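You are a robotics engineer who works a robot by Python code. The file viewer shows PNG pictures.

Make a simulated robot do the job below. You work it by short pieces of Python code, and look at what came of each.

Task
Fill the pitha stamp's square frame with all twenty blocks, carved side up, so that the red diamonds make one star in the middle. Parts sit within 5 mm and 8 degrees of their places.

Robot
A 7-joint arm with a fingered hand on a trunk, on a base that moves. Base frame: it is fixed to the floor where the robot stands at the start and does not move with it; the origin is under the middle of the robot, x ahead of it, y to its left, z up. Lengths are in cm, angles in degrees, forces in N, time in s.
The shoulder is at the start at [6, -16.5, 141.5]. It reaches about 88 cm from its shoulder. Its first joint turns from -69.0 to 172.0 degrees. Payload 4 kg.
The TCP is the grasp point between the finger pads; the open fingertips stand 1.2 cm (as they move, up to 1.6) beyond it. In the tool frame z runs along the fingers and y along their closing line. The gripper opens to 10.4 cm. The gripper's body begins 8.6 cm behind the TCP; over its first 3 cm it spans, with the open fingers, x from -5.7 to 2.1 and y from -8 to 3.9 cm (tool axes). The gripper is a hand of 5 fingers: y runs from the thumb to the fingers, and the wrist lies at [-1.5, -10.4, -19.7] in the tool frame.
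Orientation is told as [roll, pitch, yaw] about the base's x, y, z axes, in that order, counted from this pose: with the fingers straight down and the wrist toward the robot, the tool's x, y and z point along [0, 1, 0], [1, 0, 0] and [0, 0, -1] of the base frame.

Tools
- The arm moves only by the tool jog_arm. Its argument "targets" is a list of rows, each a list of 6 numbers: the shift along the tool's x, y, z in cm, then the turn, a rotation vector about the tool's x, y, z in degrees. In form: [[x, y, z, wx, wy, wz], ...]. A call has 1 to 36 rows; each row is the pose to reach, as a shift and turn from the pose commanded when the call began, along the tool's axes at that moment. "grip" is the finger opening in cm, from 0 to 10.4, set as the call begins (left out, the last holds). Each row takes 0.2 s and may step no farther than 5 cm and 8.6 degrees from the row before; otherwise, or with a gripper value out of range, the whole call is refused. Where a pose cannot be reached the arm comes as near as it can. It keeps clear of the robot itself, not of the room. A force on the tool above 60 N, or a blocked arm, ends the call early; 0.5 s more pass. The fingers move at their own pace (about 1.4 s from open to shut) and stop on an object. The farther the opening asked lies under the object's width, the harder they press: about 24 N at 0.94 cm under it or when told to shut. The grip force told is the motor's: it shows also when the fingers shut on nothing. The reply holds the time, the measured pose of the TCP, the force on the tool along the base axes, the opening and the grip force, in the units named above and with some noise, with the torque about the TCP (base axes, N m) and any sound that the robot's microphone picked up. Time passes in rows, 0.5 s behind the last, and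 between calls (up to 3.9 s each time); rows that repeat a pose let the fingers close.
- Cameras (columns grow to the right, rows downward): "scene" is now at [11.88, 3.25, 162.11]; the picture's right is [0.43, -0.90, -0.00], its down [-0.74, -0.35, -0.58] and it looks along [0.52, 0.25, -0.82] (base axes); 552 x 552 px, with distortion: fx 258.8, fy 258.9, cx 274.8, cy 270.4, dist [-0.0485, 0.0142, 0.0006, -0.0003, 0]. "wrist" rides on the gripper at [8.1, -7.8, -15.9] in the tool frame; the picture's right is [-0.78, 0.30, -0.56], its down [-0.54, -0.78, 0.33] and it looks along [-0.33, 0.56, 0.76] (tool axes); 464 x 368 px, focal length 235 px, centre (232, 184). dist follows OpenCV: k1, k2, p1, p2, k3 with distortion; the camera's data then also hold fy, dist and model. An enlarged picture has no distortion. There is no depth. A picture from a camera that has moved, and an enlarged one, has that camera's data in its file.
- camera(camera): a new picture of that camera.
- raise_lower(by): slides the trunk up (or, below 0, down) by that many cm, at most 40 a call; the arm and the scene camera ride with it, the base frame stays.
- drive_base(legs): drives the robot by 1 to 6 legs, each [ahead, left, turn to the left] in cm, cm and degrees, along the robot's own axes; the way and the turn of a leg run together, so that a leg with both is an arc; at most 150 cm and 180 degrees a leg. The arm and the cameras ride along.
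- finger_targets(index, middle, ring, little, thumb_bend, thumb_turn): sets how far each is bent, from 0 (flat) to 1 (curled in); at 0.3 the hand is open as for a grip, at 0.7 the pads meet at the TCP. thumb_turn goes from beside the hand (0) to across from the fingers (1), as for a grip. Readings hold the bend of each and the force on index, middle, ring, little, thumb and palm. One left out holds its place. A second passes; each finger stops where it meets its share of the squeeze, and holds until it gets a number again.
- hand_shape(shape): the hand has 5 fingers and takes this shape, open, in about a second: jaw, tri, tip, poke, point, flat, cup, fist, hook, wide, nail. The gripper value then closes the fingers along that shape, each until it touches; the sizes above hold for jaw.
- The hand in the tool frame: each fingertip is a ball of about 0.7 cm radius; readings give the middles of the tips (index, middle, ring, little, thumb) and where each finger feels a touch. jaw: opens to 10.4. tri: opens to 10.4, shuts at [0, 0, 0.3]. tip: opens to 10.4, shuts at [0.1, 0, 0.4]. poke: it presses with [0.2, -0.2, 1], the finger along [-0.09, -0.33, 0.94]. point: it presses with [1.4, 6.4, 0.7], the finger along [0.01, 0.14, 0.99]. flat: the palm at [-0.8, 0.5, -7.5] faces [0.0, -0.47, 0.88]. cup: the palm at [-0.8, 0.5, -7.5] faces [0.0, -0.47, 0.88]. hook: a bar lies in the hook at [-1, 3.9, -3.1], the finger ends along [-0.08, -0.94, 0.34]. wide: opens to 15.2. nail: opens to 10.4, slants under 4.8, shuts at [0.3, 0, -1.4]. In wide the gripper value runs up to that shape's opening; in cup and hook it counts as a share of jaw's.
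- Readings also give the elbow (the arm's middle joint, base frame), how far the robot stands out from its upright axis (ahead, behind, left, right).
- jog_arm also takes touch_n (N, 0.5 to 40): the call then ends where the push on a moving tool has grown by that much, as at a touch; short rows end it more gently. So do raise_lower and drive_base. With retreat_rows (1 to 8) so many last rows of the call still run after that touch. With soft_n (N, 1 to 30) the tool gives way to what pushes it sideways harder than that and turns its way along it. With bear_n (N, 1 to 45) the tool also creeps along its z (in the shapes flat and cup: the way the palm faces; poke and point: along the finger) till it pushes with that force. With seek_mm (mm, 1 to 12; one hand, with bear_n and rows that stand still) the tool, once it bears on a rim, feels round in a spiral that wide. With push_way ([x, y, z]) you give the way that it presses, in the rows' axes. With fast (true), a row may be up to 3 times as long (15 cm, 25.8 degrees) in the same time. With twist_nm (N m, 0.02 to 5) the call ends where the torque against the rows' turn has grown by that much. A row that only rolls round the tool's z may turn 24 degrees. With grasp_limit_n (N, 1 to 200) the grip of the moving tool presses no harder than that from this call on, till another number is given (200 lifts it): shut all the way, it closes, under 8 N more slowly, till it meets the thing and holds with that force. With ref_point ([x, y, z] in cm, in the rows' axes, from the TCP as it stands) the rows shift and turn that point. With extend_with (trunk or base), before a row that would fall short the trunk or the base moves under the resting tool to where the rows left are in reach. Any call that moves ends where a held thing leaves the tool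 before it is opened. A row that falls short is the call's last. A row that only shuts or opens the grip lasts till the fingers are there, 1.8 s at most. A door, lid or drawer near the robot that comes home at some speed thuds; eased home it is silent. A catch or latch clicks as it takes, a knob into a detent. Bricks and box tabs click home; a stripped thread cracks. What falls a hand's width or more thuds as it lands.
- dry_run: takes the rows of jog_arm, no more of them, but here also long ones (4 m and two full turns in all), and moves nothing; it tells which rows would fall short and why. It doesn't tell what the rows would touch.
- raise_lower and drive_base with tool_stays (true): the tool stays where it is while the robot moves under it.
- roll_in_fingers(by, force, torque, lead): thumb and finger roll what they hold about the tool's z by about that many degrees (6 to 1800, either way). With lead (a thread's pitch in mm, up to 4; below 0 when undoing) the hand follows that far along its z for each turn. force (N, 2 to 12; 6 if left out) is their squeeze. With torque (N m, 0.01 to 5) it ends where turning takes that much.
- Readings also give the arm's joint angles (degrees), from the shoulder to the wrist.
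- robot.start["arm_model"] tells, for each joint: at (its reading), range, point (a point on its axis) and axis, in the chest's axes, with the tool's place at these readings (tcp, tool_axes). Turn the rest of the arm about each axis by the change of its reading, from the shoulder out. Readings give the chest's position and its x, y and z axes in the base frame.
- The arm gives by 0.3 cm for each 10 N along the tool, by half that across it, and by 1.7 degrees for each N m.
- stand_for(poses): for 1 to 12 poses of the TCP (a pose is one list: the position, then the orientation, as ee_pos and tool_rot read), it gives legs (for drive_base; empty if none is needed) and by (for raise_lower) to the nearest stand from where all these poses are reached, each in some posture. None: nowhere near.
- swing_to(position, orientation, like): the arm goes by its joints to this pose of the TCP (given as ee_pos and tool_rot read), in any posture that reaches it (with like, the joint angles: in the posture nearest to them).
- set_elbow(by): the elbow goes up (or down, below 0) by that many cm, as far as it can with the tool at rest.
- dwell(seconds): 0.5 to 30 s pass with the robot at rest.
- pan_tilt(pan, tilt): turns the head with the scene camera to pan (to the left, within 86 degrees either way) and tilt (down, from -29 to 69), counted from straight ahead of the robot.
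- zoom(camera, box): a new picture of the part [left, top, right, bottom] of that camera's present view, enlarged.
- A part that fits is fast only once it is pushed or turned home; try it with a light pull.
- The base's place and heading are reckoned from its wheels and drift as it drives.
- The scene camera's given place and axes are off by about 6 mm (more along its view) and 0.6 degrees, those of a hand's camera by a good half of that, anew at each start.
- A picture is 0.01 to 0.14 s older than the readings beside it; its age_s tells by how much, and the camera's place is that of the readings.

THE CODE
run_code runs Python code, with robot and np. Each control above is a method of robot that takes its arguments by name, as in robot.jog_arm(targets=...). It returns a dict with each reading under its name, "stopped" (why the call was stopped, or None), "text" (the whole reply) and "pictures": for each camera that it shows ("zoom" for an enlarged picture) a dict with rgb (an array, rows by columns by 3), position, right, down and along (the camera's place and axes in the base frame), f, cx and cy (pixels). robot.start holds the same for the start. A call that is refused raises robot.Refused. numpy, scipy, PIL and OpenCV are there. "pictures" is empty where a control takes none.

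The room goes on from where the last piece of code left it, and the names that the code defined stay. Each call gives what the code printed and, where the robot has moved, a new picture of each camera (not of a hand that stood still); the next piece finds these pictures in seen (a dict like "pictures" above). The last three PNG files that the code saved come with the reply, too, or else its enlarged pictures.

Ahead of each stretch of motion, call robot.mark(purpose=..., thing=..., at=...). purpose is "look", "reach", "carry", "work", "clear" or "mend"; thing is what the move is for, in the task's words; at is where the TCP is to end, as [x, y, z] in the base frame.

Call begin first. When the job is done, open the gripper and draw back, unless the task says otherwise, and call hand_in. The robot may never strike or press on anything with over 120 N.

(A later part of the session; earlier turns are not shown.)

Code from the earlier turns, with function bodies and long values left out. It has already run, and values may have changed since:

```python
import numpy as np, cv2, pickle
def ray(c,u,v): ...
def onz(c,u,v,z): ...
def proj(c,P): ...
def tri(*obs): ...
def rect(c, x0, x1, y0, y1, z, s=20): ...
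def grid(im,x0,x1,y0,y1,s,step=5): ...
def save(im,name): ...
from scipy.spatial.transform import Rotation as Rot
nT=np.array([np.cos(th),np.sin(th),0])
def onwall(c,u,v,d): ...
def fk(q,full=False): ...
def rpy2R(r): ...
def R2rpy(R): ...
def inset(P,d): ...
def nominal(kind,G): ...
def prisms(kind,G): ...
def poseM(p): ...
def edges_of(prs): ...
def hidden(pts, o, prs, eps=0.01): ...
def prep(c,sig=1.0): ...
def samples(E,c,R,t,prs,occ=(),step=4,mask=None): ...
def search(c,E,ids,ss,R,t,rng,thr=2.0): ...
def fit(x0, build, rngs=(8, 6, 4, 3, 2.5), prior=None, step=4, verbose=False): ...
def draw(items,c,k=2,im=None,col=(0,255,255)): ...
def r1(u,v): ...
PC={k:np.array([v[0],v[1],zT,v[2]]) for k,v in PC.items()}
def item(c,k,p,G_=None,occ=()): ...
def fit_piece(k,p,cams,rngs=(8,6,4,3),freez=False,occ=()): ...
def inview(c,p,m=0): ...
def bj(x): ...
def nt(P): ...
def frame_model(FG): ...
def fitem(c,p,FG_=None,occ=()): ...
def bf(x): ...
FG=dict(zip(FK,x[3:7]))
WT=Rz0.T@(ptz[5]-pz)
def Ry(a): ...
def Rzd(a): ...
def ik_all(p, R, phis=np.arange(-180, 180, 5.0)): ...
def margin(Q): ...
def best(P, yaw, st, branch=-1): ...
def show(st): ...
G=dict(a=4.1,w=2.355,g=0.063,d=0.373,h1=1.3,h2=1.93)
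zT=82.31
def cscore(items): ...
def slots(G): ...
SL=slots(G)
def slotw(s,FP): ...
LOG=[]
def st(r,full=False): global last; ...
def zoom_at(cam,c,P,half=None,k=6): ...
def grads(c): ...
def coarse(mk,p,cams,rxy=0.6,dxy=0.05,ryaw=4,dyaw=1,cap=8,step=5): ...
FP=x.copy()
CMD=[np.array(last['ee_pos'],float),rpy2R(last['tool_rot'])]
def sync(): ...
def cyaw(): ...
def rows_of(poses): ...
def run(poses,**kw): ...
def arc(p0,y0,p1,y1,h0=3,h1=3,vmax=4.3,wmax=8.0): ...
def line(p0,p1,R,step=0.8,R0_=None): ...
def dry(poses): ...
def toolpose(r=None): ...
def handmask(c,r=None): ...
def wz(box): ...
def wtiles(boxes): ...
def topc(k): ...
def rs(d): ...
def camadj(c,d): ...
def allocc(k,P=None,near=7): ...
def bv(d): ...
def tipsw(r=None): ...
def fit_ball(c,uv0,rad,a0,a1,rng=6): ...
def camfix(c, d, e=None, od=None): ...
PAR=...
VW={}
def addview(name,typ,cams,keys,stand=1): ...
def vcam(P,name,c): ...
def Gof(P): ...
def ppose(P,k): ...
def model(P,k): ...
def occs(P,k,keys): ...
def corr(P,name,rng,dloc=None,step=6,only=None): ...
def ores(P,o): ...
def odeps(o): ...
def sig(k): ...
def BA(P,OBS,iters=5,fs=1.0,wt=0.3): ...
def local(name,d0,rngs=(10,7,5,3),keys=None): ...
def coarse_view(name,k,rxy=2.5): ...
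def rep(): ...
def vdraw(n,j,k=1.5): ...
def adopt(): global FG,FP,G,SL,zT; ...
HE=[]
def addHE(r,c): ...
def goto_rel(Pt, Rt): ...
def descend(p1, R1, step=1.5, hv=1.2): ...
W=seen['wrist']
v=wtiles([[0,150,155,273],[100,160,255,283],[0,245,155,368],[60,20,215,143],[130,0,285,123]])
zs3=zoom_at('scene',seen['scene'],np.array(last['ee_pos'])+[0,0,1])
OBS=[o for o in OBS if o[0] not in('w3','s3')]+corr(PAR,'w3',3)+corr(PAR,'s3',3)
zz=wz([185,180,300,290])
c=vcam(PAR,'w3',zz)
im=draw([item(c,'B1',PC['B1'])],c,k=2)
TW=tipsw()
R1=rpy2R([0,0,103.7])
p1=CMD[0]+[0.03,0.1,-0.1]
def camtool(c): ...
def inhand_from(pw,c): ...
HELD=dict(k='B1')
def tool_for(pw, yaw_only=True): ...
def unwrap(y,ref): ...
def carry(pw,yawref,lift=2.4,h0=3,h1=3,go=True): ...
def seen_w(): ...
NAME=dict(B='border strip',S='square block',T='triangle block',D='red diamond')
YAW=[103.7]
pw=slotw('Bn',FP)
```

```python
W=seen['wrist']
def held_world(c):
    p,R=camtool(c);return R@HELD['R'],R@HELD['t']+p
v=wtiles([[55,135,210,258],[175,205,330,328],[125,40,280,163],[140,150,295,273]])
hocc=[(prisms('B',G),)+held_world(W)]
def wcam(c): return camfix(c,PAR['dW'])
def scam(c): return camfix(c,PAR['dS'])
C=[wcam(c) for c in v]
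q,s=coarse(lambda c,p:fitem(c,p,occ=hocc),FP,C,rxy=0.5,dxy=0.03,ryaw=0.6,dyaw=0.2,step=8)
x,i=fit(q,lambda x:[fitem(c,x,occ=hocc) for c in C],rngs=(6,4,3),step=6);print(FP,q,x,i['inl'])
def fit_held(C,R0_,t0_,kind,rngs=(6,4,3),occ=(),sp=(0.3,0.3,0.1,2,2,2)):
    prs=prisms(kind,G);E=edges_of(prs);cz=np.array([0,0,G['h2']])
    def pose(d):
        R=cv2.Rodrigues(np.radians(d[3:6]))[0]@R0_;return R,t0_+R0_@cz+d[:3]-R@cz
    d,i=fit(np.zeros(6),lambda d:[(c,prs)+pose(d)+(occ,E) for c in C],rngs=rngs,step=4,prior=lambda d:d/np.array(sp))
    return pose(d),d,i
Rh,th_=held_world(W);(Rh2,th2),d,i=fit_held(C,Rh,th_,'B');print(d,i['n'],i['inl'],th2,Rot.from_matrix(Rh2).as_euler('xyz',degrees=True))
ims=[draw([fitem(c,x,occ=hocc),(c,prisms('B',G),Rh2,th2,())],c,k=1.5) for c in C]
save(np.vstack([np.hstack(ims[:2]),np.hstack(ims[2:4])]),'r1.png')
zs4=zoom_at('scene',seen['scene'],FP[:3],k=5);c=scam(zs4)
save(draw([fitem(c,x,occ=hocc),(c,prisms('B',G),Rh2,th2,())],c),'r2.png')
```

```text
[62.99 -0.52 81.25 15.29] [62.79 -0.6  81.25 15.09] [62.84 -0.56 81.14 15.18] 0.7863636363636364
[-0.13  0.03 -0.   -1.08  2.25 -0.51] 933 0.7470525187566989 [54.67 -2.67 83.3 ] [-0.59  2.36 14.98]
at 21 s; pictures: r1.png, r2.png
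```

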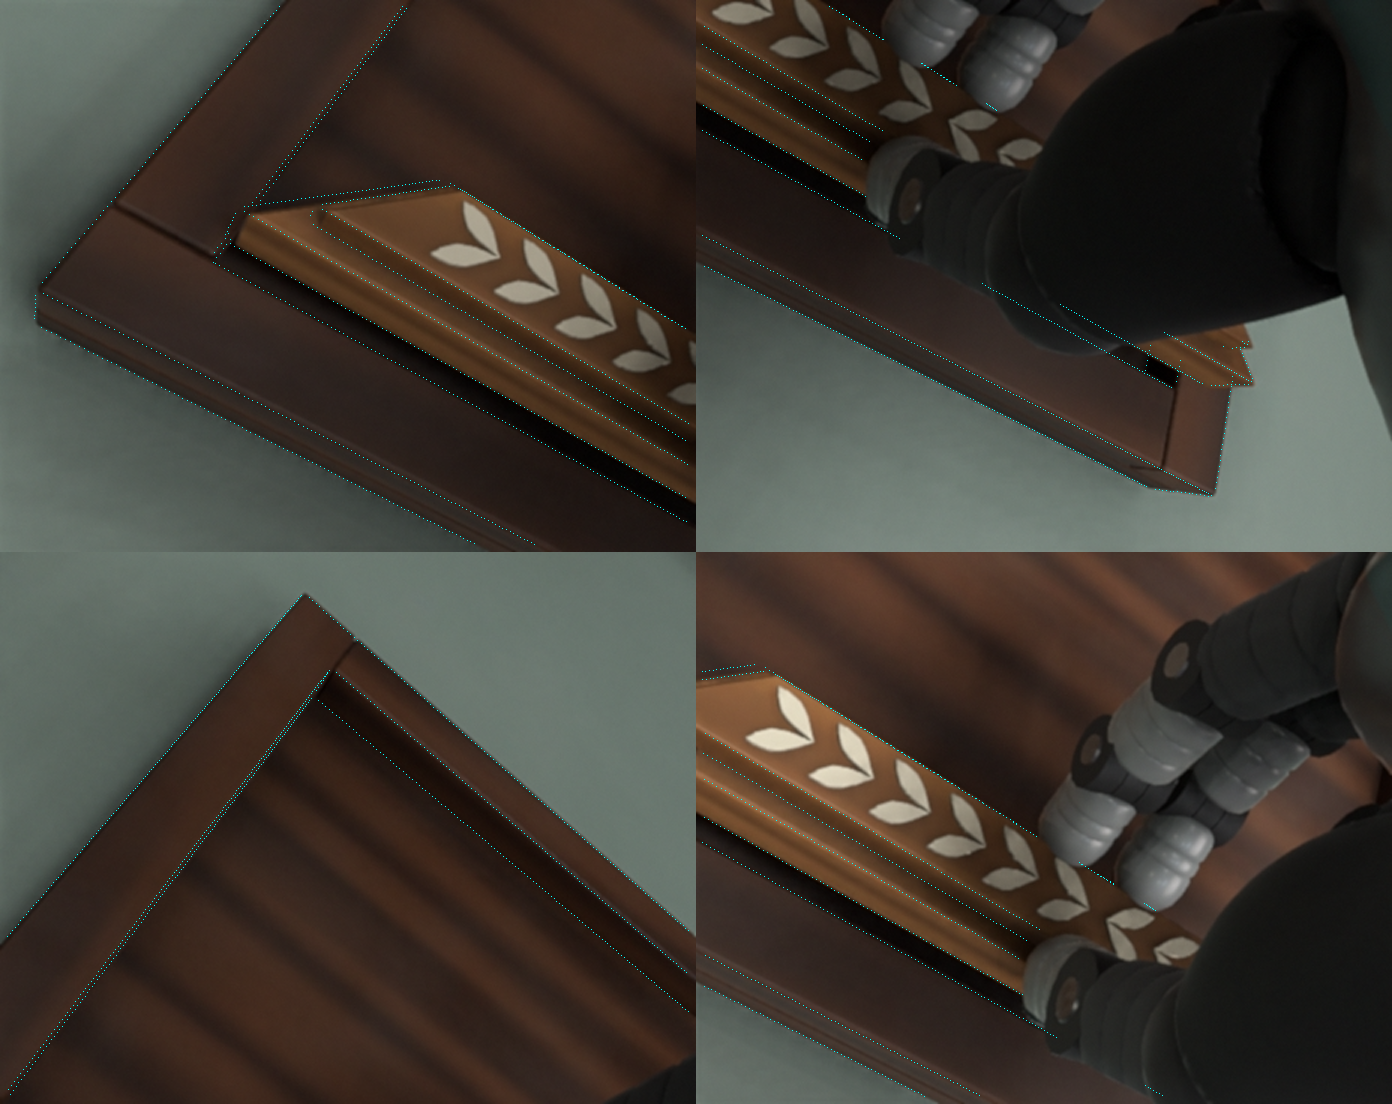

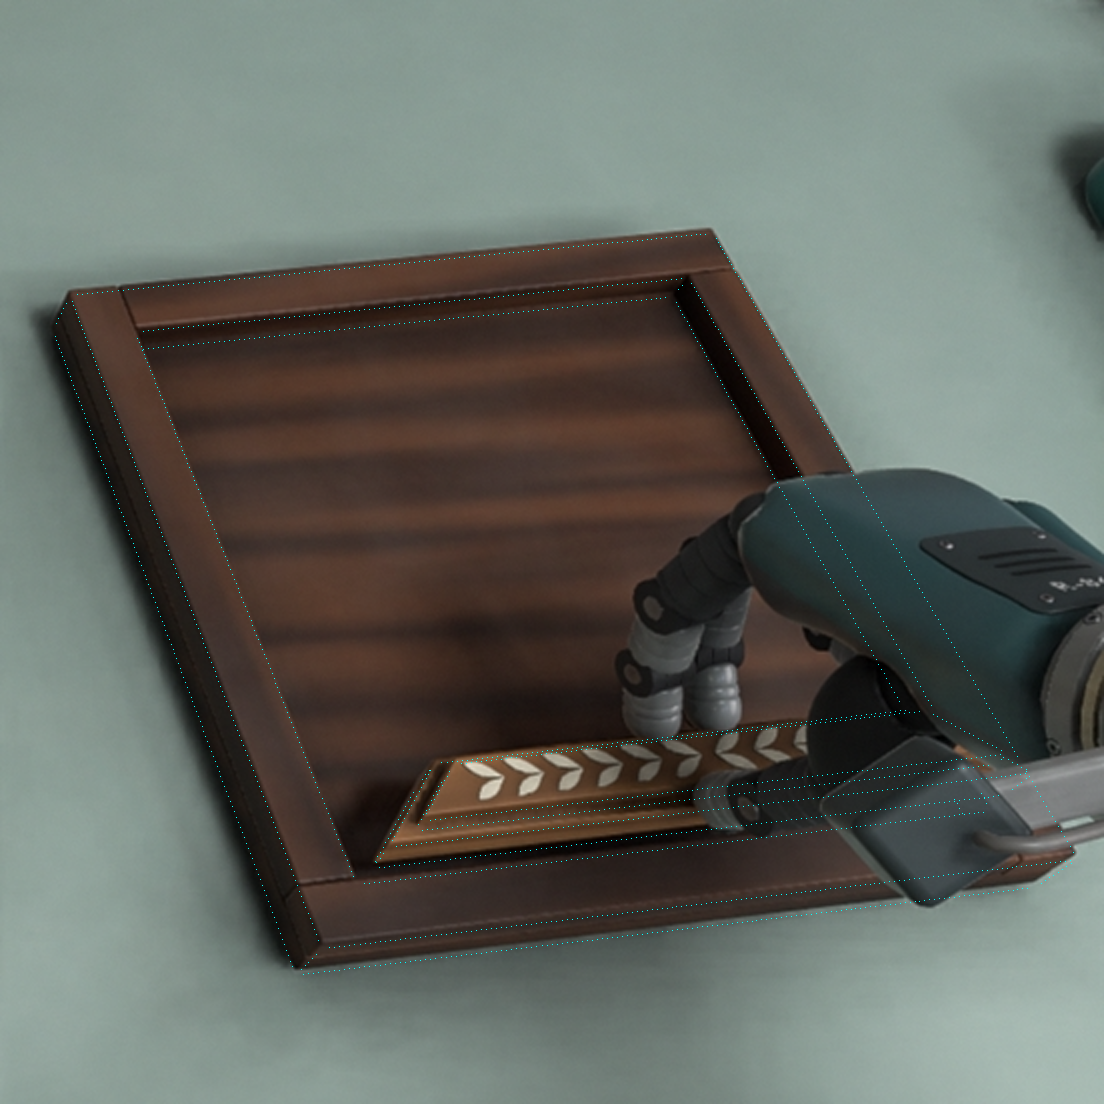

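```python
def scenemask(c,r=None):
    r=r or last;p,R=toolpose(r);tips=np.array(r['fingertips']);caps=[]
    for j in range(4):
        x=tips[j][0]
        if tips[j][2]>-2.5: caps+=[(tips[j],0.85,tips[j]+[0,1.6,-1.2],1.0),(tips[j]+[0,1.6,-1.2],1.0,tips[j]+[0,2.6,-3.4],1.2),(tips[j]+[0,2.6,-3.4],1.2,[x,2.2,-8],1.5)]
        else: caps+=[(tips[j],1.0,[x,2.5,-5.5],1.6)]
    caps+=[(tips[4],0.95,tips[4]+[0,-1.6,-2.2],1.25),(tips[4]+[0,-1.6,-2.2],1.25,[0,-3.5,-7.5],2.3),([0,1,-8.5],2.8,[-1.5,-6,-14],4.2),([-3.5,1,-8.5],2.8,[-1.5,-6,-14],4.2),([-1.5,-6,-14],4.4,WT,5),([8.6,-8.5,-17],3.2,[3,-9,-17],1.8)]
    caps=[(R@np.array(a)+p,ra,R@np.array(b)+p,rb) for a,ra,b,rb in caps]+[(R@WT+p,5,np.array(r['elbow']),7)]
    m=np.zeros(c['rgb'].shape[:2],np.uint8);c2=scam(c)
    for a,ra,b,rb in caps:
        for s in np.linspace(0,1,14):
            X=a*(1-s)+b*s;dep=(X-c2['position'])@c2['along']
            if dep<5: continue
            uv=proj(c2,X)[0]
            if np.abs(uv).max()<5000: cv2.circle(m,(int(uv[0]),int(uv[1])),int((ra*(1-s)+rb*s)*c['f']/np.linalg.norm(X-c2['position'])*1.1),1,-1)
    c['_mask']=m>0;return c
scenemask(zs4)
def occs(P,k,keys,extra=()):
    if k=='F': return list(extra)
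    return [(prisms(j[0],Gof(P)),)+poseM(ppose(P,j)) for j in keys if j not in(k,'F') and np.linalg.norm(P[j][:2]-P[k][:2])<(10 if 'B' not in j[0]+k[0] else 16)]+list(extra)
def corr(P,name,rng,dloc=None,step=6,only=None):
    out=[];v=VW[name]
    for k in (only or v['keys']):
        prs,E=model(P,k);R,t=poseM(ppose(P,k));oc=occs(P,k,v.get('present',list(PC)),v.get('occ',()))
        for c in v['cams']:
            c2=vcam(P,name,c)
            if dloc is not None: c2=camadj(c2,dloc)
            ids,ss=samples(E,c2,R,t,prs,oc,step)
            if len(ids)<8: continue
            tg,nr,w=search(c2,E,ids,ss,R,t,rng);m=w>0
            if m.sum()>5: out.append((name,c,k,ids[m],ss[m],tg[m],nr[m],np.sqrt(w[m])))
    return out
addview('w4','W',v,['F']);VW['w4']['occ']=hocc
addview('s4','S',[zs4],['F']);VW['s4']['occ']=hocc
Pt=dict(PAR);Pt['F']=x.copy()
OBS+=corr(Pt,'w4',3)+corr(PAR,'s4',3);sd=BA(PAR,OBS,3,fs=3)
OBS=[o for o in OBS if o[2]!='F']+sum([corr(PAR,n,3,only=['F']) for n in('s0','s1','w4','s4')],[]);sd=BA(PAR,OBS,3);rep();adopt()
C=[wcam(c) for c in v]+[scam(zs4)]
(Rh2,th2),d,i=fit_held(C,Rh,th_,'B',rngs=(14,10,7,5,3));print(d,i['n'],i['inl'],th2,Rot.from_matrix(Rh2).as_euler('xyz',degrees=True))
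ims=[draw([fitem(c,FP,occ=hocc),(c,prisms('B',G),Rh2,th2,())],c,k=1.5) for c in C]
save(np.vstack([np.hstack(ims[:2]),np.hstack(ims[2:4])]),'r1.png');save(ims[4],'r2.png')
```

```text
n 19926 med 0.43 inl 0.81 pts [[-0.5, 0.7], [2.0, 1.9], [0.1, 0.5], [-0.3, -0.1], [-0.5, -0.3]]
n 19925 med 0.40 inl 0.81 pts [[-0.4, 0.6], [2.1, 1.9], [0.1, 0.5], [-0.3, -0.0], [-0.5, -0.3]]
dS [-0.202 -0.351 -0.283 -0.087  0.384 -0.509] [0.081 0.097 0.084 0.068 0.06  0.056]
dW [-0.126 -0.274  0.125 -0.244  0.049 -0.132] [0.038 0.035 0.059 0.05  0.045 0.053]
od [-0.105 -0.013 -0.243] [0.055 0.063 0.044]
G [4.2   2.416 0.061 0.374 1.372 2.021] [0.01  0.009 0.004 0.002 0.008 0.009]
zT [80.568] [0.06]
FG [9.613 1.694 1.094 0.992] [0.015 0.009 0.025 0.041]
F [62.878 -0.532 81.228 15.128] [0.057 0.043 0.078 0.071]
es1 [ 0.004  0.001  0.005 -0.003 -0.004  0.015] [0.033 0.033 0.034 0.027 0.027 0.03 ]
es0 [-0.002  0.002 -0.006  0.005  0.011 -0.02 ] [0.037 0.037 0.035 0.031 0.031 0.034]
ew0 [ 0.002 -0.002 -0.017 -0.014  0.008  0.019] [0.037 0.037 0.031 0.036 0.033 0.035]
ew1 [-0.003  0.017 -0.002  0.007  0.006  0.015] [0.039 0.037 0.035 0.039 0.033 0.037]
ew2 [-0.003 -0.011 -0.002 -0.001  0.006 -0.007] [0.029 0.027 0.025 0.032 0.037 0.029]
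es2 [-0.004 -0.003  0.001 -0.006  0.003  0.006] [0.036 0.034 0.038 0.031 0.029 0.034]
ew3 [ 0.009 -0.011 -0.009 -0.019 -0.    -0.047] [0.029 0.026 0.025 0.032 0.037 0.029]
es3 [ 0.001 -0.007  0.002 -0.008 -0.003 -0.001] [0.036 0.034 0.038 0.031 0.029 0.034]
ew4 [ 0.022  0.002  0.03  -0.004 -0.023  0.018] [0.037 0.037 0.034 0.038 0.037 0.036]
es4 [ 0.003  0.009  0.001  0.002 -0.005  0.002] [0.035 0.035 0.037 0.031 0.029 0.035]
[-0.08 -0.12  0.01 -0.61  2.18 -0.49] 1205 0.7485477178423237 [54.73 -2.8  83.31] [-0.16  2.17 15.  ]
at 21 s; pictures: r1.png, r2.png
```

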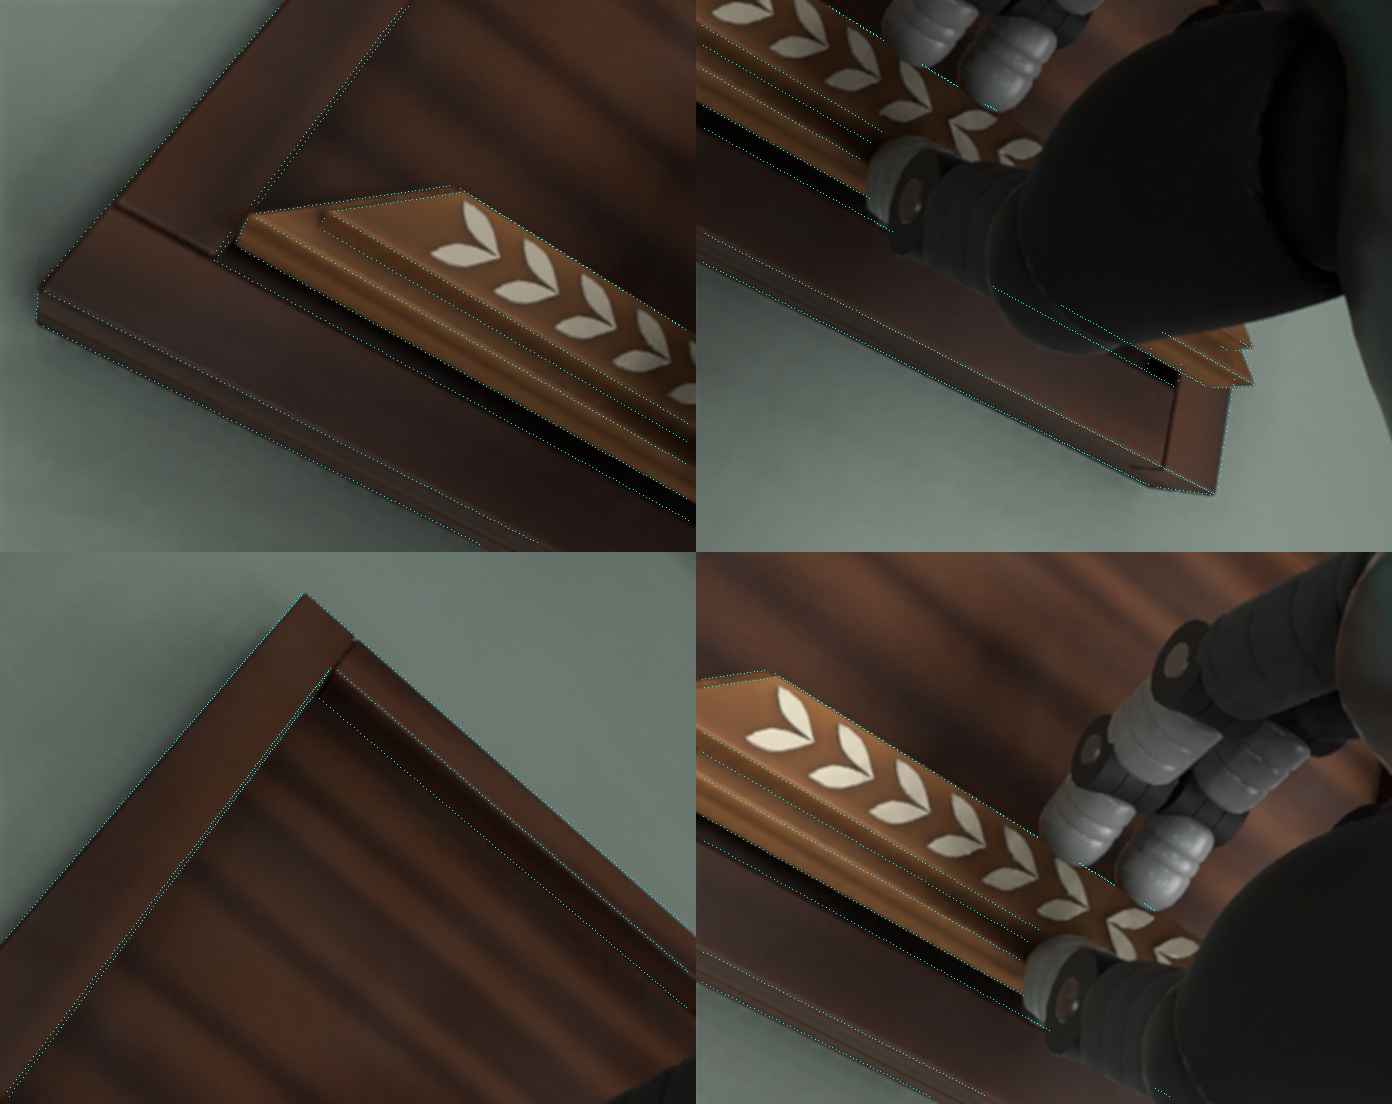

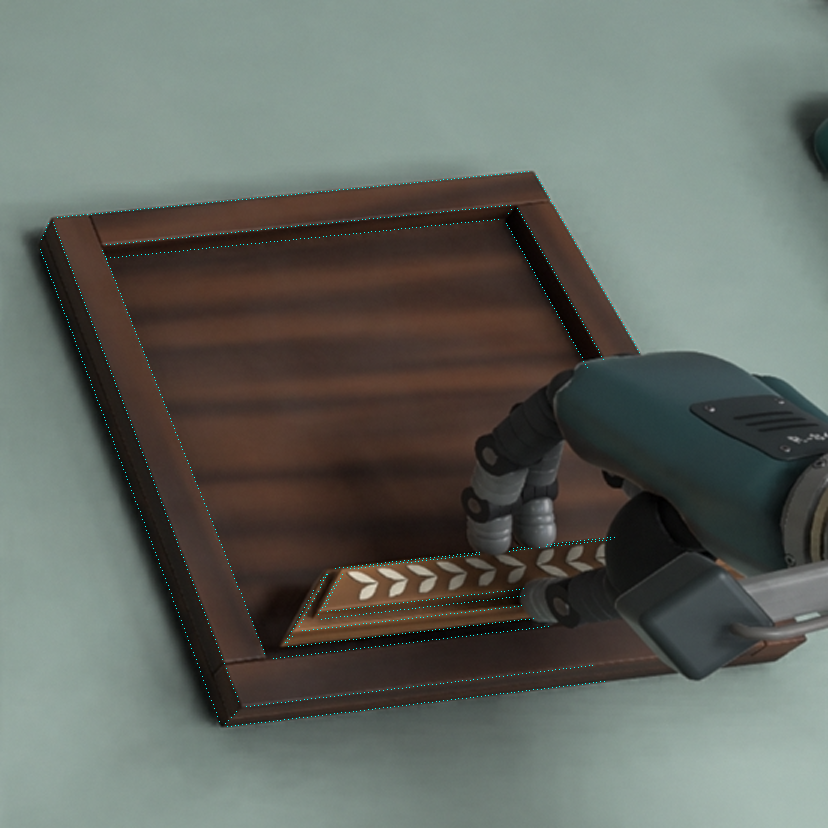

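```python
def yaw_of(R): return np.degrees(np.arctan2(R[1,0]-R[0,1],R[0,0]+R[1,1]))
SYM=dict(B=360,T=360,S=90,D=180)
def cmd_for(pw,Rh,th,level=False):
    # commanded tool pose that takes the held piece (now at Rh,th) to pw
    m=SYM[HELD['k'][0]];dy=(pw[3]-yaw_of(Rh)+m/2)%m-m/2;dR=Rzd(dy)
    if level: dR=Rzd(yaw_of(Rh)+dy)@Rh.T
    ref=th+Rh@np.array([0,0,0.5]);return np.r_[pw[:2],pw[2]+0.5]+dR@(CMD[0]-ref),dR@CMD[1]
def fr(slot,off=(0,0),z=0,dyaw=0):
    pw=slotw(slot,FP);pw[:2]+=(Rzd(FP[3])@np.r_[off,0])[:2];pw[2]+=z;pw[3]+=dyaw;return pw
def lower(slot,Rh,th,way,level=False,touch=3,dyaw=0,**kw):
    ps=[cmd_for(fr(slot,o,z,dyaw),Rh,th,level) for o,z in way]
    robot.mark(purpose='carry',thing=NAME[HELD['k'][0]],at=ps[-1][0].tolist())
    return run(ps,touch_n=touch,**kw)
h=th2[2]-FP[2];print(h)
lower('Bn',Rh2,th2,[((0.12,0),1.75),((0.12,0),1.35),((0.12,0),0.95),((0.08,0),0.6),((0.02,0),0.3),((-0.02,0),0.1),((-0.03,0),0.0)])
print(last['text'])
```

```text
2.0864212534839055
t22.3 stop: None pos [54.88, -2.65, 83.72] rot [0.0, 0.0, 15.5] F [0.2, -0.2, 0.9] gap 1.17 grip 7.0 ff [2.5, 5.2, 0.0, 0.1, 7.9, 0.0]
time: 22.3
ee_pos: [54.88, -2.65, 83.72]
tool_rot: [0.0, 0.0, 15.5]
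contact_force: [0.2, -0.2, 0.9]
ft_torque: [0.01, -0.01, 0.03]
finger_gap: 1.17
grip_force: 7.0
shape: tri
bend: [0.65, 0.65, 1.0, 1.0, 0.66, 1.0]
finger forces: [2.5, 5.2, 0.0, 0.1, 7.9, 0.0]
fingertips: [[0.85, 1.32, 0.34], [-0.91, 1.41, 0.4], [-2.5, -0.41, -6.65], [-3.66, -0.64, -7.0], [0.03, -1.32, 0.35]]
touch: [[0.78, 0.8, 0.33], [-0.64, 1.06, 1.01], -, -, [0.01, -0.83, 0.39]]
joint angles: [58.7, 108.7, -123.2, 104.6, 126.3, 13.1, -31.5]
elbow: [31.53, -12.29, 132.4]
joints allow a turn about the tool's z of: [20.0, 0.0]
trunk travel left (down, up): [-78.0, 13.0]
robot x, y, heading: [6.68, 30.38, 32.9]
stands out: [27.0, 24.0, 24.0, 60.7]
chest position: [7.39, 30.28, 128.41]
chest axes: [[0.839, 0.5441, 0.0], [-0.5441, 0.839, 0.0044], [0.0024, -0.0036, 1.0]]
head pan, tilt: [-24.9, 54.0]
at 22 s; pictures: scene, wrist
```

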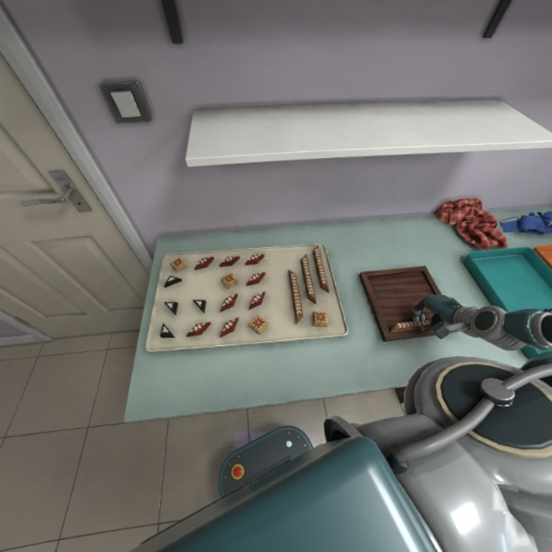

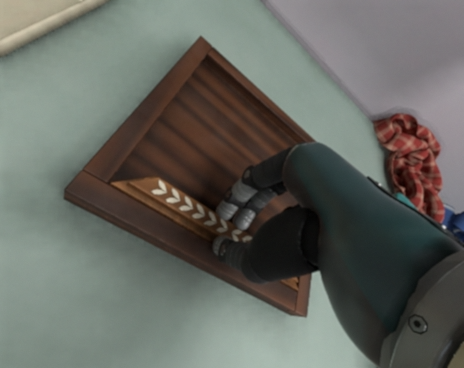

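```python
def set_held(Rh,th,c):
    p,R=camtool(c);HELD['R']=R.T@Rh;HELD['t']=R.T@(th-p)
set_held(Rh2,th2,W)
def inframe(R,t,slot=None):
    Rf,tf=poseM(FP);q=Rf.T@(t-tf);y=yaw_of(R)-FP[3];tilt=np.degrees((Rf.T@R)[:2,2])
    if slot:
        m=SYM[slot[0]];q[:2]-=SL[slot][:2];y=(y-SL[slot][2]+m/2)%m-m/2
    return 'off %.3f %.3f z %.3f yaw %.2f tilt %.1f %.1f'%(*q,y,*tilt)
def focc(): return [(frame_model(FG)[0],)+poseM(FP)]
W=seen['wrist'];addHE(last,W)
v=wtiles([[55,135,210,258],[175,205,330,328],[140,150,295,273]]);zs_=scenemask(zoom_at('scene',seen['scene'],FP[:3],k=5))
C=[wcam(c) for c in v]+[scam(zs_)]
Rh,th_=held_world(W);(Rh2,th2),d,i=fit_held(C,Rh,th_,'B',rngs=(8,5,3),occ=focc());print(d,i['inl'],inframe(Rh2,th2,'Bn'))
hocc=[(prisms('B',G),Rh2,th2)]
x,i=fit(FP,lambda x:[fitem(c,x,occ=hocc) for c in C],rngs=(4,3),step=6);print(x-FP,i['inl'])
ims=[draw([fitem(c,FP,occ=hocc),(c,prisms('B',G),Rh2,th2,focc())],c,k=1.5) for c in C]
save(np.hstack(ims[:2]),'r1.png')
```

```text
[-0.12 -0.06  0.24 -0.78 -0.14 -0.48] 0.7347150259067358 off -0.216 -0.235 z 0.213 yaw -0.52 tilt 2.2 1.1
[-0.04 -0.02  0.02  0.07] 0.9284916201117318
at 22 s; pictures: r1.png
```

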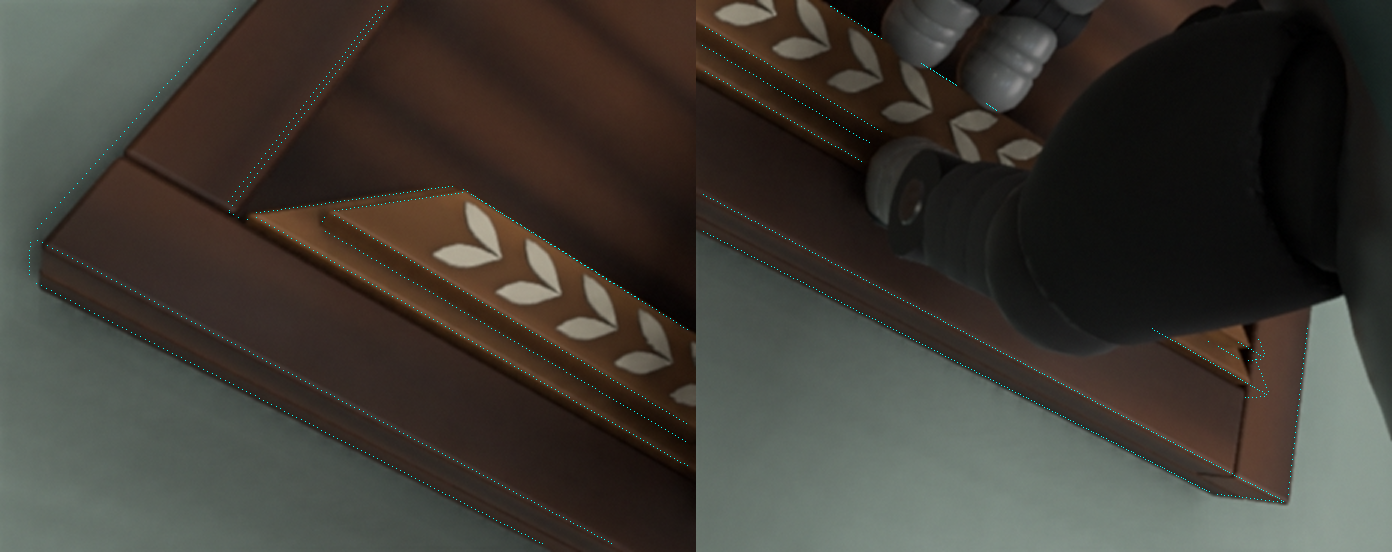

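```python
Rh,th_=held_world(W);hocc=[(prisms('B',G),Rh,th_)]
v+=wtiles([[125,25,280,148]]);Cw=[wcam(c) for c in v];Cs=[scam(zs_)]
print('held by hand',inframe(Rh,th_,'Bn'), camtool(W)[0],CMD[0],R2rpy(camtool(W)[1]),R2rpy(CMD[1]))
for nm,C in (('w',Cw),('s',Cs)):
    x,i=fit(FP,lambda x:[fitem(c,x,occ=hocc) for c in C],rngs=(10,7,4,3),step=6);print(nm,(x-FP).round(3),i['inl'])
    x,i=fit(FP[[0,1,3]],lambda x:[fitem(c,[x[0],x[1],FP[2],x[2]],occ=hocc) for c in C],rngs=(10,7,4,3),step=6);print(nm,(x-FP[[0,1,3]]).round(3),i['inl'])
    if nm=='w': xw=np.array([x[0],x[1],FP[2],x[2]])
ims=[draw([fitem(c,xw,occ=hocc),(c,prisms('B',G),Rh,th_,focc())],c,k=1.5) for c in Cw]
save(np.vstack([np.hstack(ims[:2]),np.hstack(ims[2:4])]),'r1.png')
print(np.array(HE))
```

```text
held by hand off -0.081 -0.182 z -0.029 yaw -0.02 tilt 2.1 0.4 [54.87 -2.82 83.58] [54.98 -2.67 83.66] [-0.03 -0.05 15.55] [ 0.    0.   15.37]
w [ 0.02 -0.14 -0.1   0.07] 0.7628635346756152
w [ 0.   -0.16  0.05] 0.6866002214839424
s [ 0.01 -0.03 -0.03  0.07] 0.9156378600823045
s [-0.01 -0.01  0.06] 0.9197530864197531
[[  8.21  -7.74 -15.83 -38.65  38.41 143.72]
 [  8.23  -7.83 -15.84 -38.79  38.44 143.51]
 [  8.16  -7.89 -15.85 -38.58  38.49 143.65]
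 [  8.16  -7.88 -15.85 -38.58  38.49 143.65]
 [  8.14  -7.77 -15.78 -38.6   38.55 143.57]
 [  8.09  -7.87 -15.74 -38.67  38.51 143.67]
 [  8.1   -7.95 -15.72 -38.45  38.57 143.78]
 [  7.97  -7.94 -15.63 -38.65  38.58 143.57]]
at 22 s; pictures: r1.png
```

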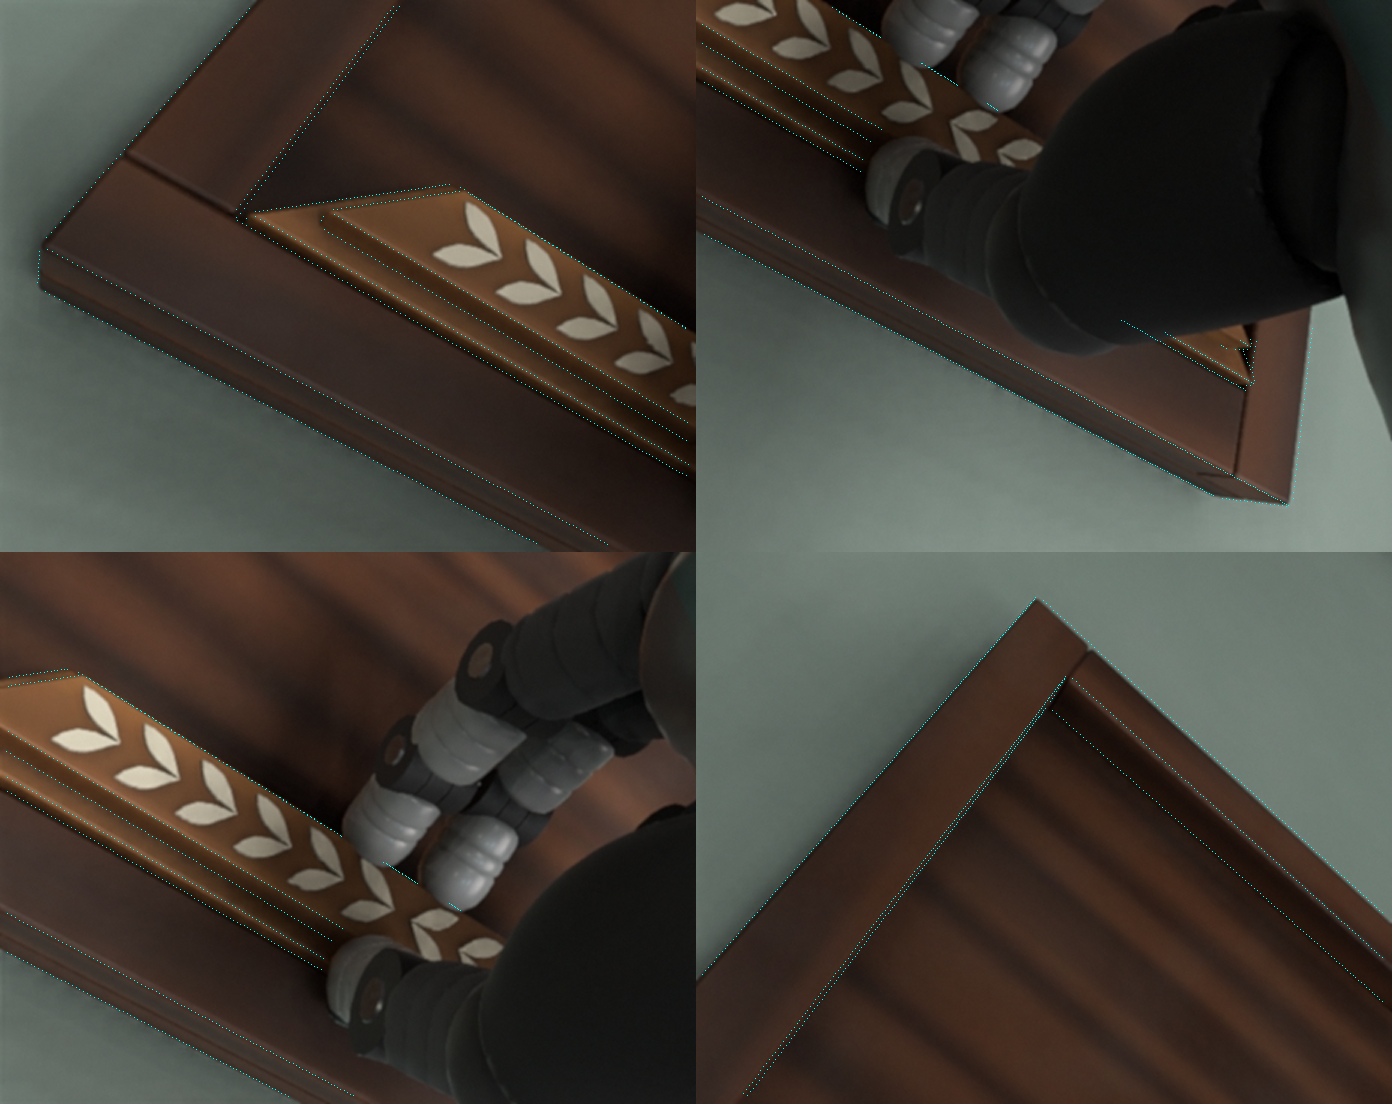

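```python
print(W['position'],W['age_s'],[ (c['position'].tolist(),c['age_s']) for c in v])
r=robot.camera(camera='wrist');print(r['text'],r['taken'],r['pictures']['wrist']['position'],r['pictures']['wrist']['age_s'])
print([ (c['position'].tolist(),c['age_s']) for c in VW['w4']['cams']])
for L in LOG:
    Rc=np.array(L['chest axes']).T;p,R=fk(np.array(L['joint angles']));p=Rc@p+L['chest position']
    print(L['time'],np.array(L['ee_pos']),p-L['ee_pos'],R2rpy(Rc@R)-L['tool_rot'])
```

```text
[45.1   2.91 99.35] 0.04 [([45.1, 2.91, 99.35], 0.04), ([45.1, 2.91, 99.35], 0.04), ([45.1, 2.91, 99.35], 0.04), ([45.1, 2.91, 99.35], 0.04)]
taken  [45.1   2.91 99.35] 0.04
[([45.11, 3.01, 101.52], 0.036), ([45.11, 3.01, 101.52], 0.036), ([45.11, 3.01, 101.52], 0.036), ([45.11, 3.01, 101.52], 0.036)]
2.6 [ 13.04  61.33 100.25] [-0.03 -0.02 -0.18] [ 0.12  0.02 -0.06]
4.8 [13.05 61.39 87.2 ] [-0.07  0.07  0.01] [ 0.1   0.01 -0.  ]
6.4 [13.13 61.35 87.15] [-0.11  0.06 -0.01] [ 0.07  0.01 -0.07]
7.3 [13.12 61.35 87.15] [-0.1   0.06 -0.01] [ 0.07  0.01 -0.07]
12.5 [63.29 39.31 88.41] [ 0.01 -0.14 -0.01] [-0.13 -0.02 -0.01]
14.0 [64.71 38.91 83.06] [ 0.07 -0.02 -0.03] [-0.1   0.02 -0.01]
15.4 [64.76 39.03 83.  ] [-0.02  0.02 -0.01] [-0.   -0.08 -0.1 ]
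20.6 [54.94 -2.67 85.8 ] [-0.01 -0.01 -0.05] [ 0.03 -0.08 -0.05]
22.3 [54.88 -2.65 83.72] [ 0.02 -0.03 -0.07] [ 0.02 -0.12 -0.03]
at 22 s; pictures: none, as the robot has not moved
```

```python
PLACED={}
GZ=2.45
def reach(k,yaw,gap,release=None,hover=3.0,off=(0,0),go=True,h0=3,h1=3,lift=1.6,still=2):
    p0=CMD[0].copy();y0=unwrap(cyaw(),YAW[0]);R1=rpy2R([0,0,yaw])
    p1=np.r_[PC[k][:2],zT+GZ+hover]+R1@np.r_[off,0]
    ps=[(p0,CMD[1])]*still+line(p0,p0+[0,0,lift],rpy2R([0,0,y0]),0.8,CMD[1])+arc(p0+[0,0,lift],y0,p1,yaw,h0,h1)
    r=robot.dry_run(targets=rows_of(ps));print(len(ps),'rows',r['text'].split('\n')[0] if 'every row' in r['text'] else r['text'],p1,yaw)
    if go and 'every row' in r['text']:
        n=still+2
        robot.mark(purpose='clear',thing=NAME[HELD['k'][0]],at=ps[n-1][0].tolist());r=run(ps[:n],grip=release or gap)
        if r['stopped']: return
        robot.mark(purpose='reach',thing=NAME[k[0]],at=p1.tolist());run(ps[n:],grip=gap);YAW[0]=yaw
        print('q',last['joint angles'],'elbow',last['elbow'])
YAW[0]=15.4
reach('B4',PC['B4'][3]-180,2.9,go=False)
reach('B3',PC['B3'][3],2.9,go=False)
```

```text
22 rows would fall short: row 12, 13, 14, 15, 16, 17, 18, 19, 20, 21, 22 (row 12: joint 1, 2, 5 at its end (1 is at the shoulder); short by 2.8 cm and 8.0 degrees; another posture of the arm reaches the last pose; with extend_with the robot looks for a place from which the rows are in reach)
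fingertips at the last pose, as now bent (base frame): [[72.5, 25.2, 85.5], [70.7, 24.7, 85.5], [68.8, 26.1, 92.5], [67.6, 26.0, 92.9], [71.0, 27.5, 85.6]] [71.42 26.3  86.02] -76.93505618683321
21 rows every row is in reach [66.91 30.09 86.02] 103.45844207782899
at 22 s; pictures: scene, wrist
```

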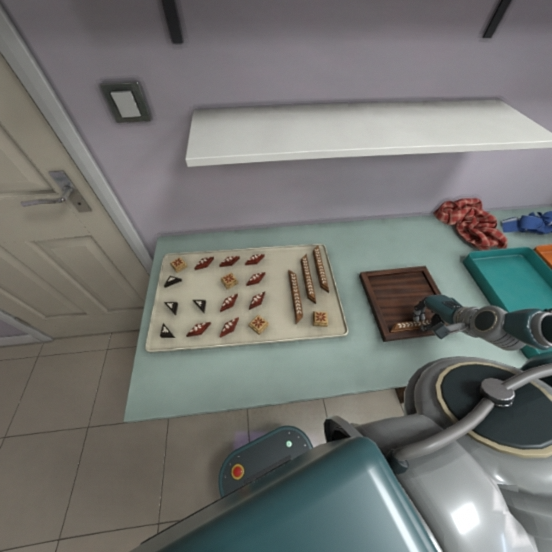

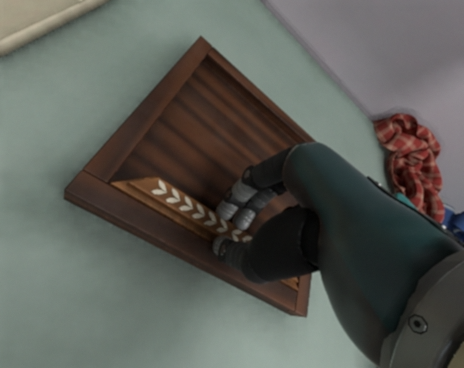

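```python
PLACED['B1']=dict(slot='Bn',off=np.array([-0.06,-0.04,0.0]))
reach('B3',PC['B3'][3],2.9)
```

```text
21 rows every row is in reach [66.91 30.09 86.02] 103.45844207782899
t24.3 stop: None pos [54.85, -2.59, 85.17] rot [0.0, 0.1, 15.5] F [-0.8, -0.9, -0.2] gap 3.13 grip 0.0 ff [0.0, 0.1, 0.0, 0.0, 0.0, 0.0]
t28.7 stop: None pos [66.87, 30.07, 86.01] rot [0.0, -0.2, 103.1] F [0.3, -0.1, -0.4] gap 3.13 grip 0.1 ff [0.0, 0.0, 0.1, 0.0, 0.1, 0.0]
q [70.8, 66.4, -103.5, 77.5, 134.0, -45.9, -86.8] elbow [49.58, 2.62, 122.75]
at 29 s; pictures: scene, wrist
```

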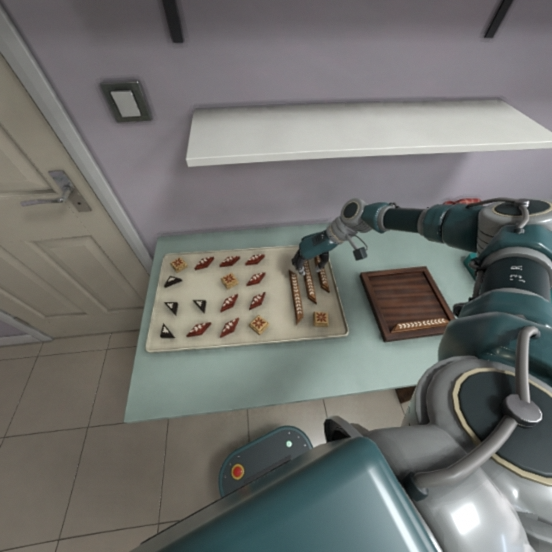

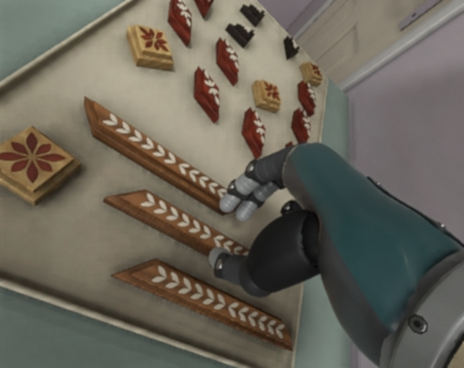

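```python
def sig(k):
    if k=='dS': return np.r_[0.4,0.4,0.6,0.4,0.4,0.4]
    if k=='dW': return np.r_[0.2,0.2,0.3,0.25,0.25,0.25]
    if k=='od': return np.r_[1,1,0.5]
    if k[:2]=='ew': return np.r_[0.07,0.07,0.07,0.07,0.07,0.07]
    if k[0]=='e': return np.r_[0.04,0.04,0.04,0.04,0.04,0.04]
def placed_pose(k):
    e=PLACED[k];return fr(e['slot'],e['off'][:2],0,e['off'][2])
def pocc(skip=None): return [(prisms(k[0],G),)+poseM(placed_pose(k)) for k in PLACED if k!=skip]
def ontray(): return [k for k in PC if k not in PLACED and k!=HELD.get('k')]
def tocc(k): return [(prisms(j[0],G),)+poseM(PC[j]) for j in ontray() if j!=k and np.linalg.norm(PC[j][:2]-PC[k][:2])<(10 if 'B' not in j[0]+k[0] else 16)]
def camloc(C,its,rngs=(10,6,4,3),sp=(0.1,0.1,0.1,0.1,0.1,0.1),d0=None,step=7):
    # its: (prs,R,t,occ,E) of known things; returns corrected cameras
    use=[(j,)+it for j,c in enumerate(C) for it in its if len(samples(it[4],c,it[1],it[2],it[0],it[3],8)[0])>6]
    def b(d):
        CC=[camadj(c,d) for c in C];return [(CC[u[0]],)+u[1:] for u in use]
    d,i=fit(np.zeros(6) if d0 is None else d0,b,rngs=rngs,step=step,prior=lambda d:2.0*d/np.array(sp))
    return [camadj(c,d) for c in C],d,i
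def known(k,p,occ):
    prs=prisms(k[0],G);return (prs,)+poseM(p)+(occ,edges_of(prs))
def frame_its(extra=(),pieces=True,skip=None):
    prs,E=frame_model(FG);its=[(prs,)+poseM(FP)+(pocc()+list(extra),E)]
    if pieces: its+=[known(k,placed_pose(k),pocc(k)+focc()+list(extra)) for k in PLACED if k!=skip]
    return its
def measure_placed(k,C,extra=(),rxy=0.2,ryaw=2,upd=True,z=False):
    oc=pocc(k)+focc()+list(extra);p=placed_pose(k)
    C=[c for c in C if len(samples(edges_of(prisms(k[0],G)),c,*poseM(p),prisms(k[0],G),oc,4)[0])>25]
    if not C: print(k,'not seen');return
    q,s=coarse(lambda c,p:item(c,k,p,occ=oc),p,C,rxy=rxy,dxy=0.025,ryaw=ryaw,dyaw=0.25 if k[0]=='B' else 1,step=4)
    x,i=fit_piece(k,q,C,rngs=(3,2.5),occ=oc,freez=z);sl=PLACED[k]['slot']
    print(k,sl,inframe(*poseM(x),sl)[:-13],'score %.1f n %d inl %.2f'%(s,i['n'],i['inl']))
    o=Rzd(FP[3]).T@(x[:3]-FP[:3]);off=np.r_[o[:2]-SL[sl][:2],x[3]-FP[3]-SL[sl][2]]
    if upd: PLACED[k]['off']=off
    return off
def scene_check(keys,show=True,k=5,upd=True,**kw):
    c0=scenemask(zoom_at('scene',robot.camera(camera='scene')['pictures']['scene'],FP[:3]+[0,0,1],k=k))
    C,d,i=camloc([scam(c0)],frame_its(pieces=False),rngs=(4,3),sp=(0.05,0.05,0.05,0.05,0.05,0.05),step=4);print('scene corr',d.round(2),'inl %.2f'%i['inl'])
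    for kk in keys: measure_placed(kk,C,upd=upd,**kw)
    if show: save(draw([(C[0],)+it for it in frame_its()],C[0]),'sc.png')
    return C
def truetool(c_told,d):
    return camtool(camadj(c_told,d))
def sight(k,boxes=None,show=True):
    # localise the hand against the tray blocks, refine block k
    W=seen_w();addHE(last,W);Wc=wcam(W)
    uv=proj(Wc,PC[k][:3]+[0,0,1])[0]
    if boxes is None: boxes=[[uv[0]-77,uv[1]-75,uv[0]+78,uv[1]+48]] if k[0]!='B' else [[85,170,240,293],[180,215,335,338]]
    v=wtiles(boxes)+wtiles([[0,0,300,238],[0,130,300,368]]);C=[wcam(c) for c in v]
    oc=tocc(k)
    CC,d,i=camloc(C,[known(j,PC[j],tocc(j)) for j in ontray() if np.linalg.norm(PC[j][:2]-PC[k][:2])<20],rngs=(7,4,3))
    q,s=coarse(lambda c,p:item(c,k,p,occ=oc),PC[k],CC[:-2],rxy=0.2,dxy=0.02,ryaw=1.5,dyaw=0.25 if k[0]=='B' else 0.75)
    x,i2=fit_piece(k,q,CC[:-2],rngs=(3,2.5),occ=oc)
    p,R=truetool(W,d)
    print('corr',d.round(2),'inl %.2f'%i['inl'],k,x,'moved',(x-PC[k]).round(2),'n %d inl %.2f'%(i2['n'],i2['inl']),'true-cmd',(p-CMD[0]).round(2),(R2rpy(R)-R2rpy(CMD[1])).round(2))
    PC[k]=x
    if show: save(np.hstack([draw([item(c,k,x,occ=oc)],c,k=1.5) for c in CC[:-2]]),'r1.png')
    return p,R,v,d
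HELD={}
scene_check(['B1'])
pT,RT,v,d=sight('B3')
```

```text
scene corr [ 0.07  0.25 -0.17 -0.2   0.   -0.03] inl 0.95
B1 Bn off 0.016 0.037 z 0.000 yaw 0.30 score 7.4 n 350 inl 0.80
corr [ 0.    0.19  0.01 -0.39 -0.   -0.05] inl 0.74 B3 [ 66.9   30.08  80.57 103.41] moved [-0.01 -0.02  0.   -0.05] n 640 inl 0.90 true-cmd [-0.14 -0.    0.01] [ 0.02  0.2  -0.37]
at 29 s; pictures: sc.png, r1.png
```

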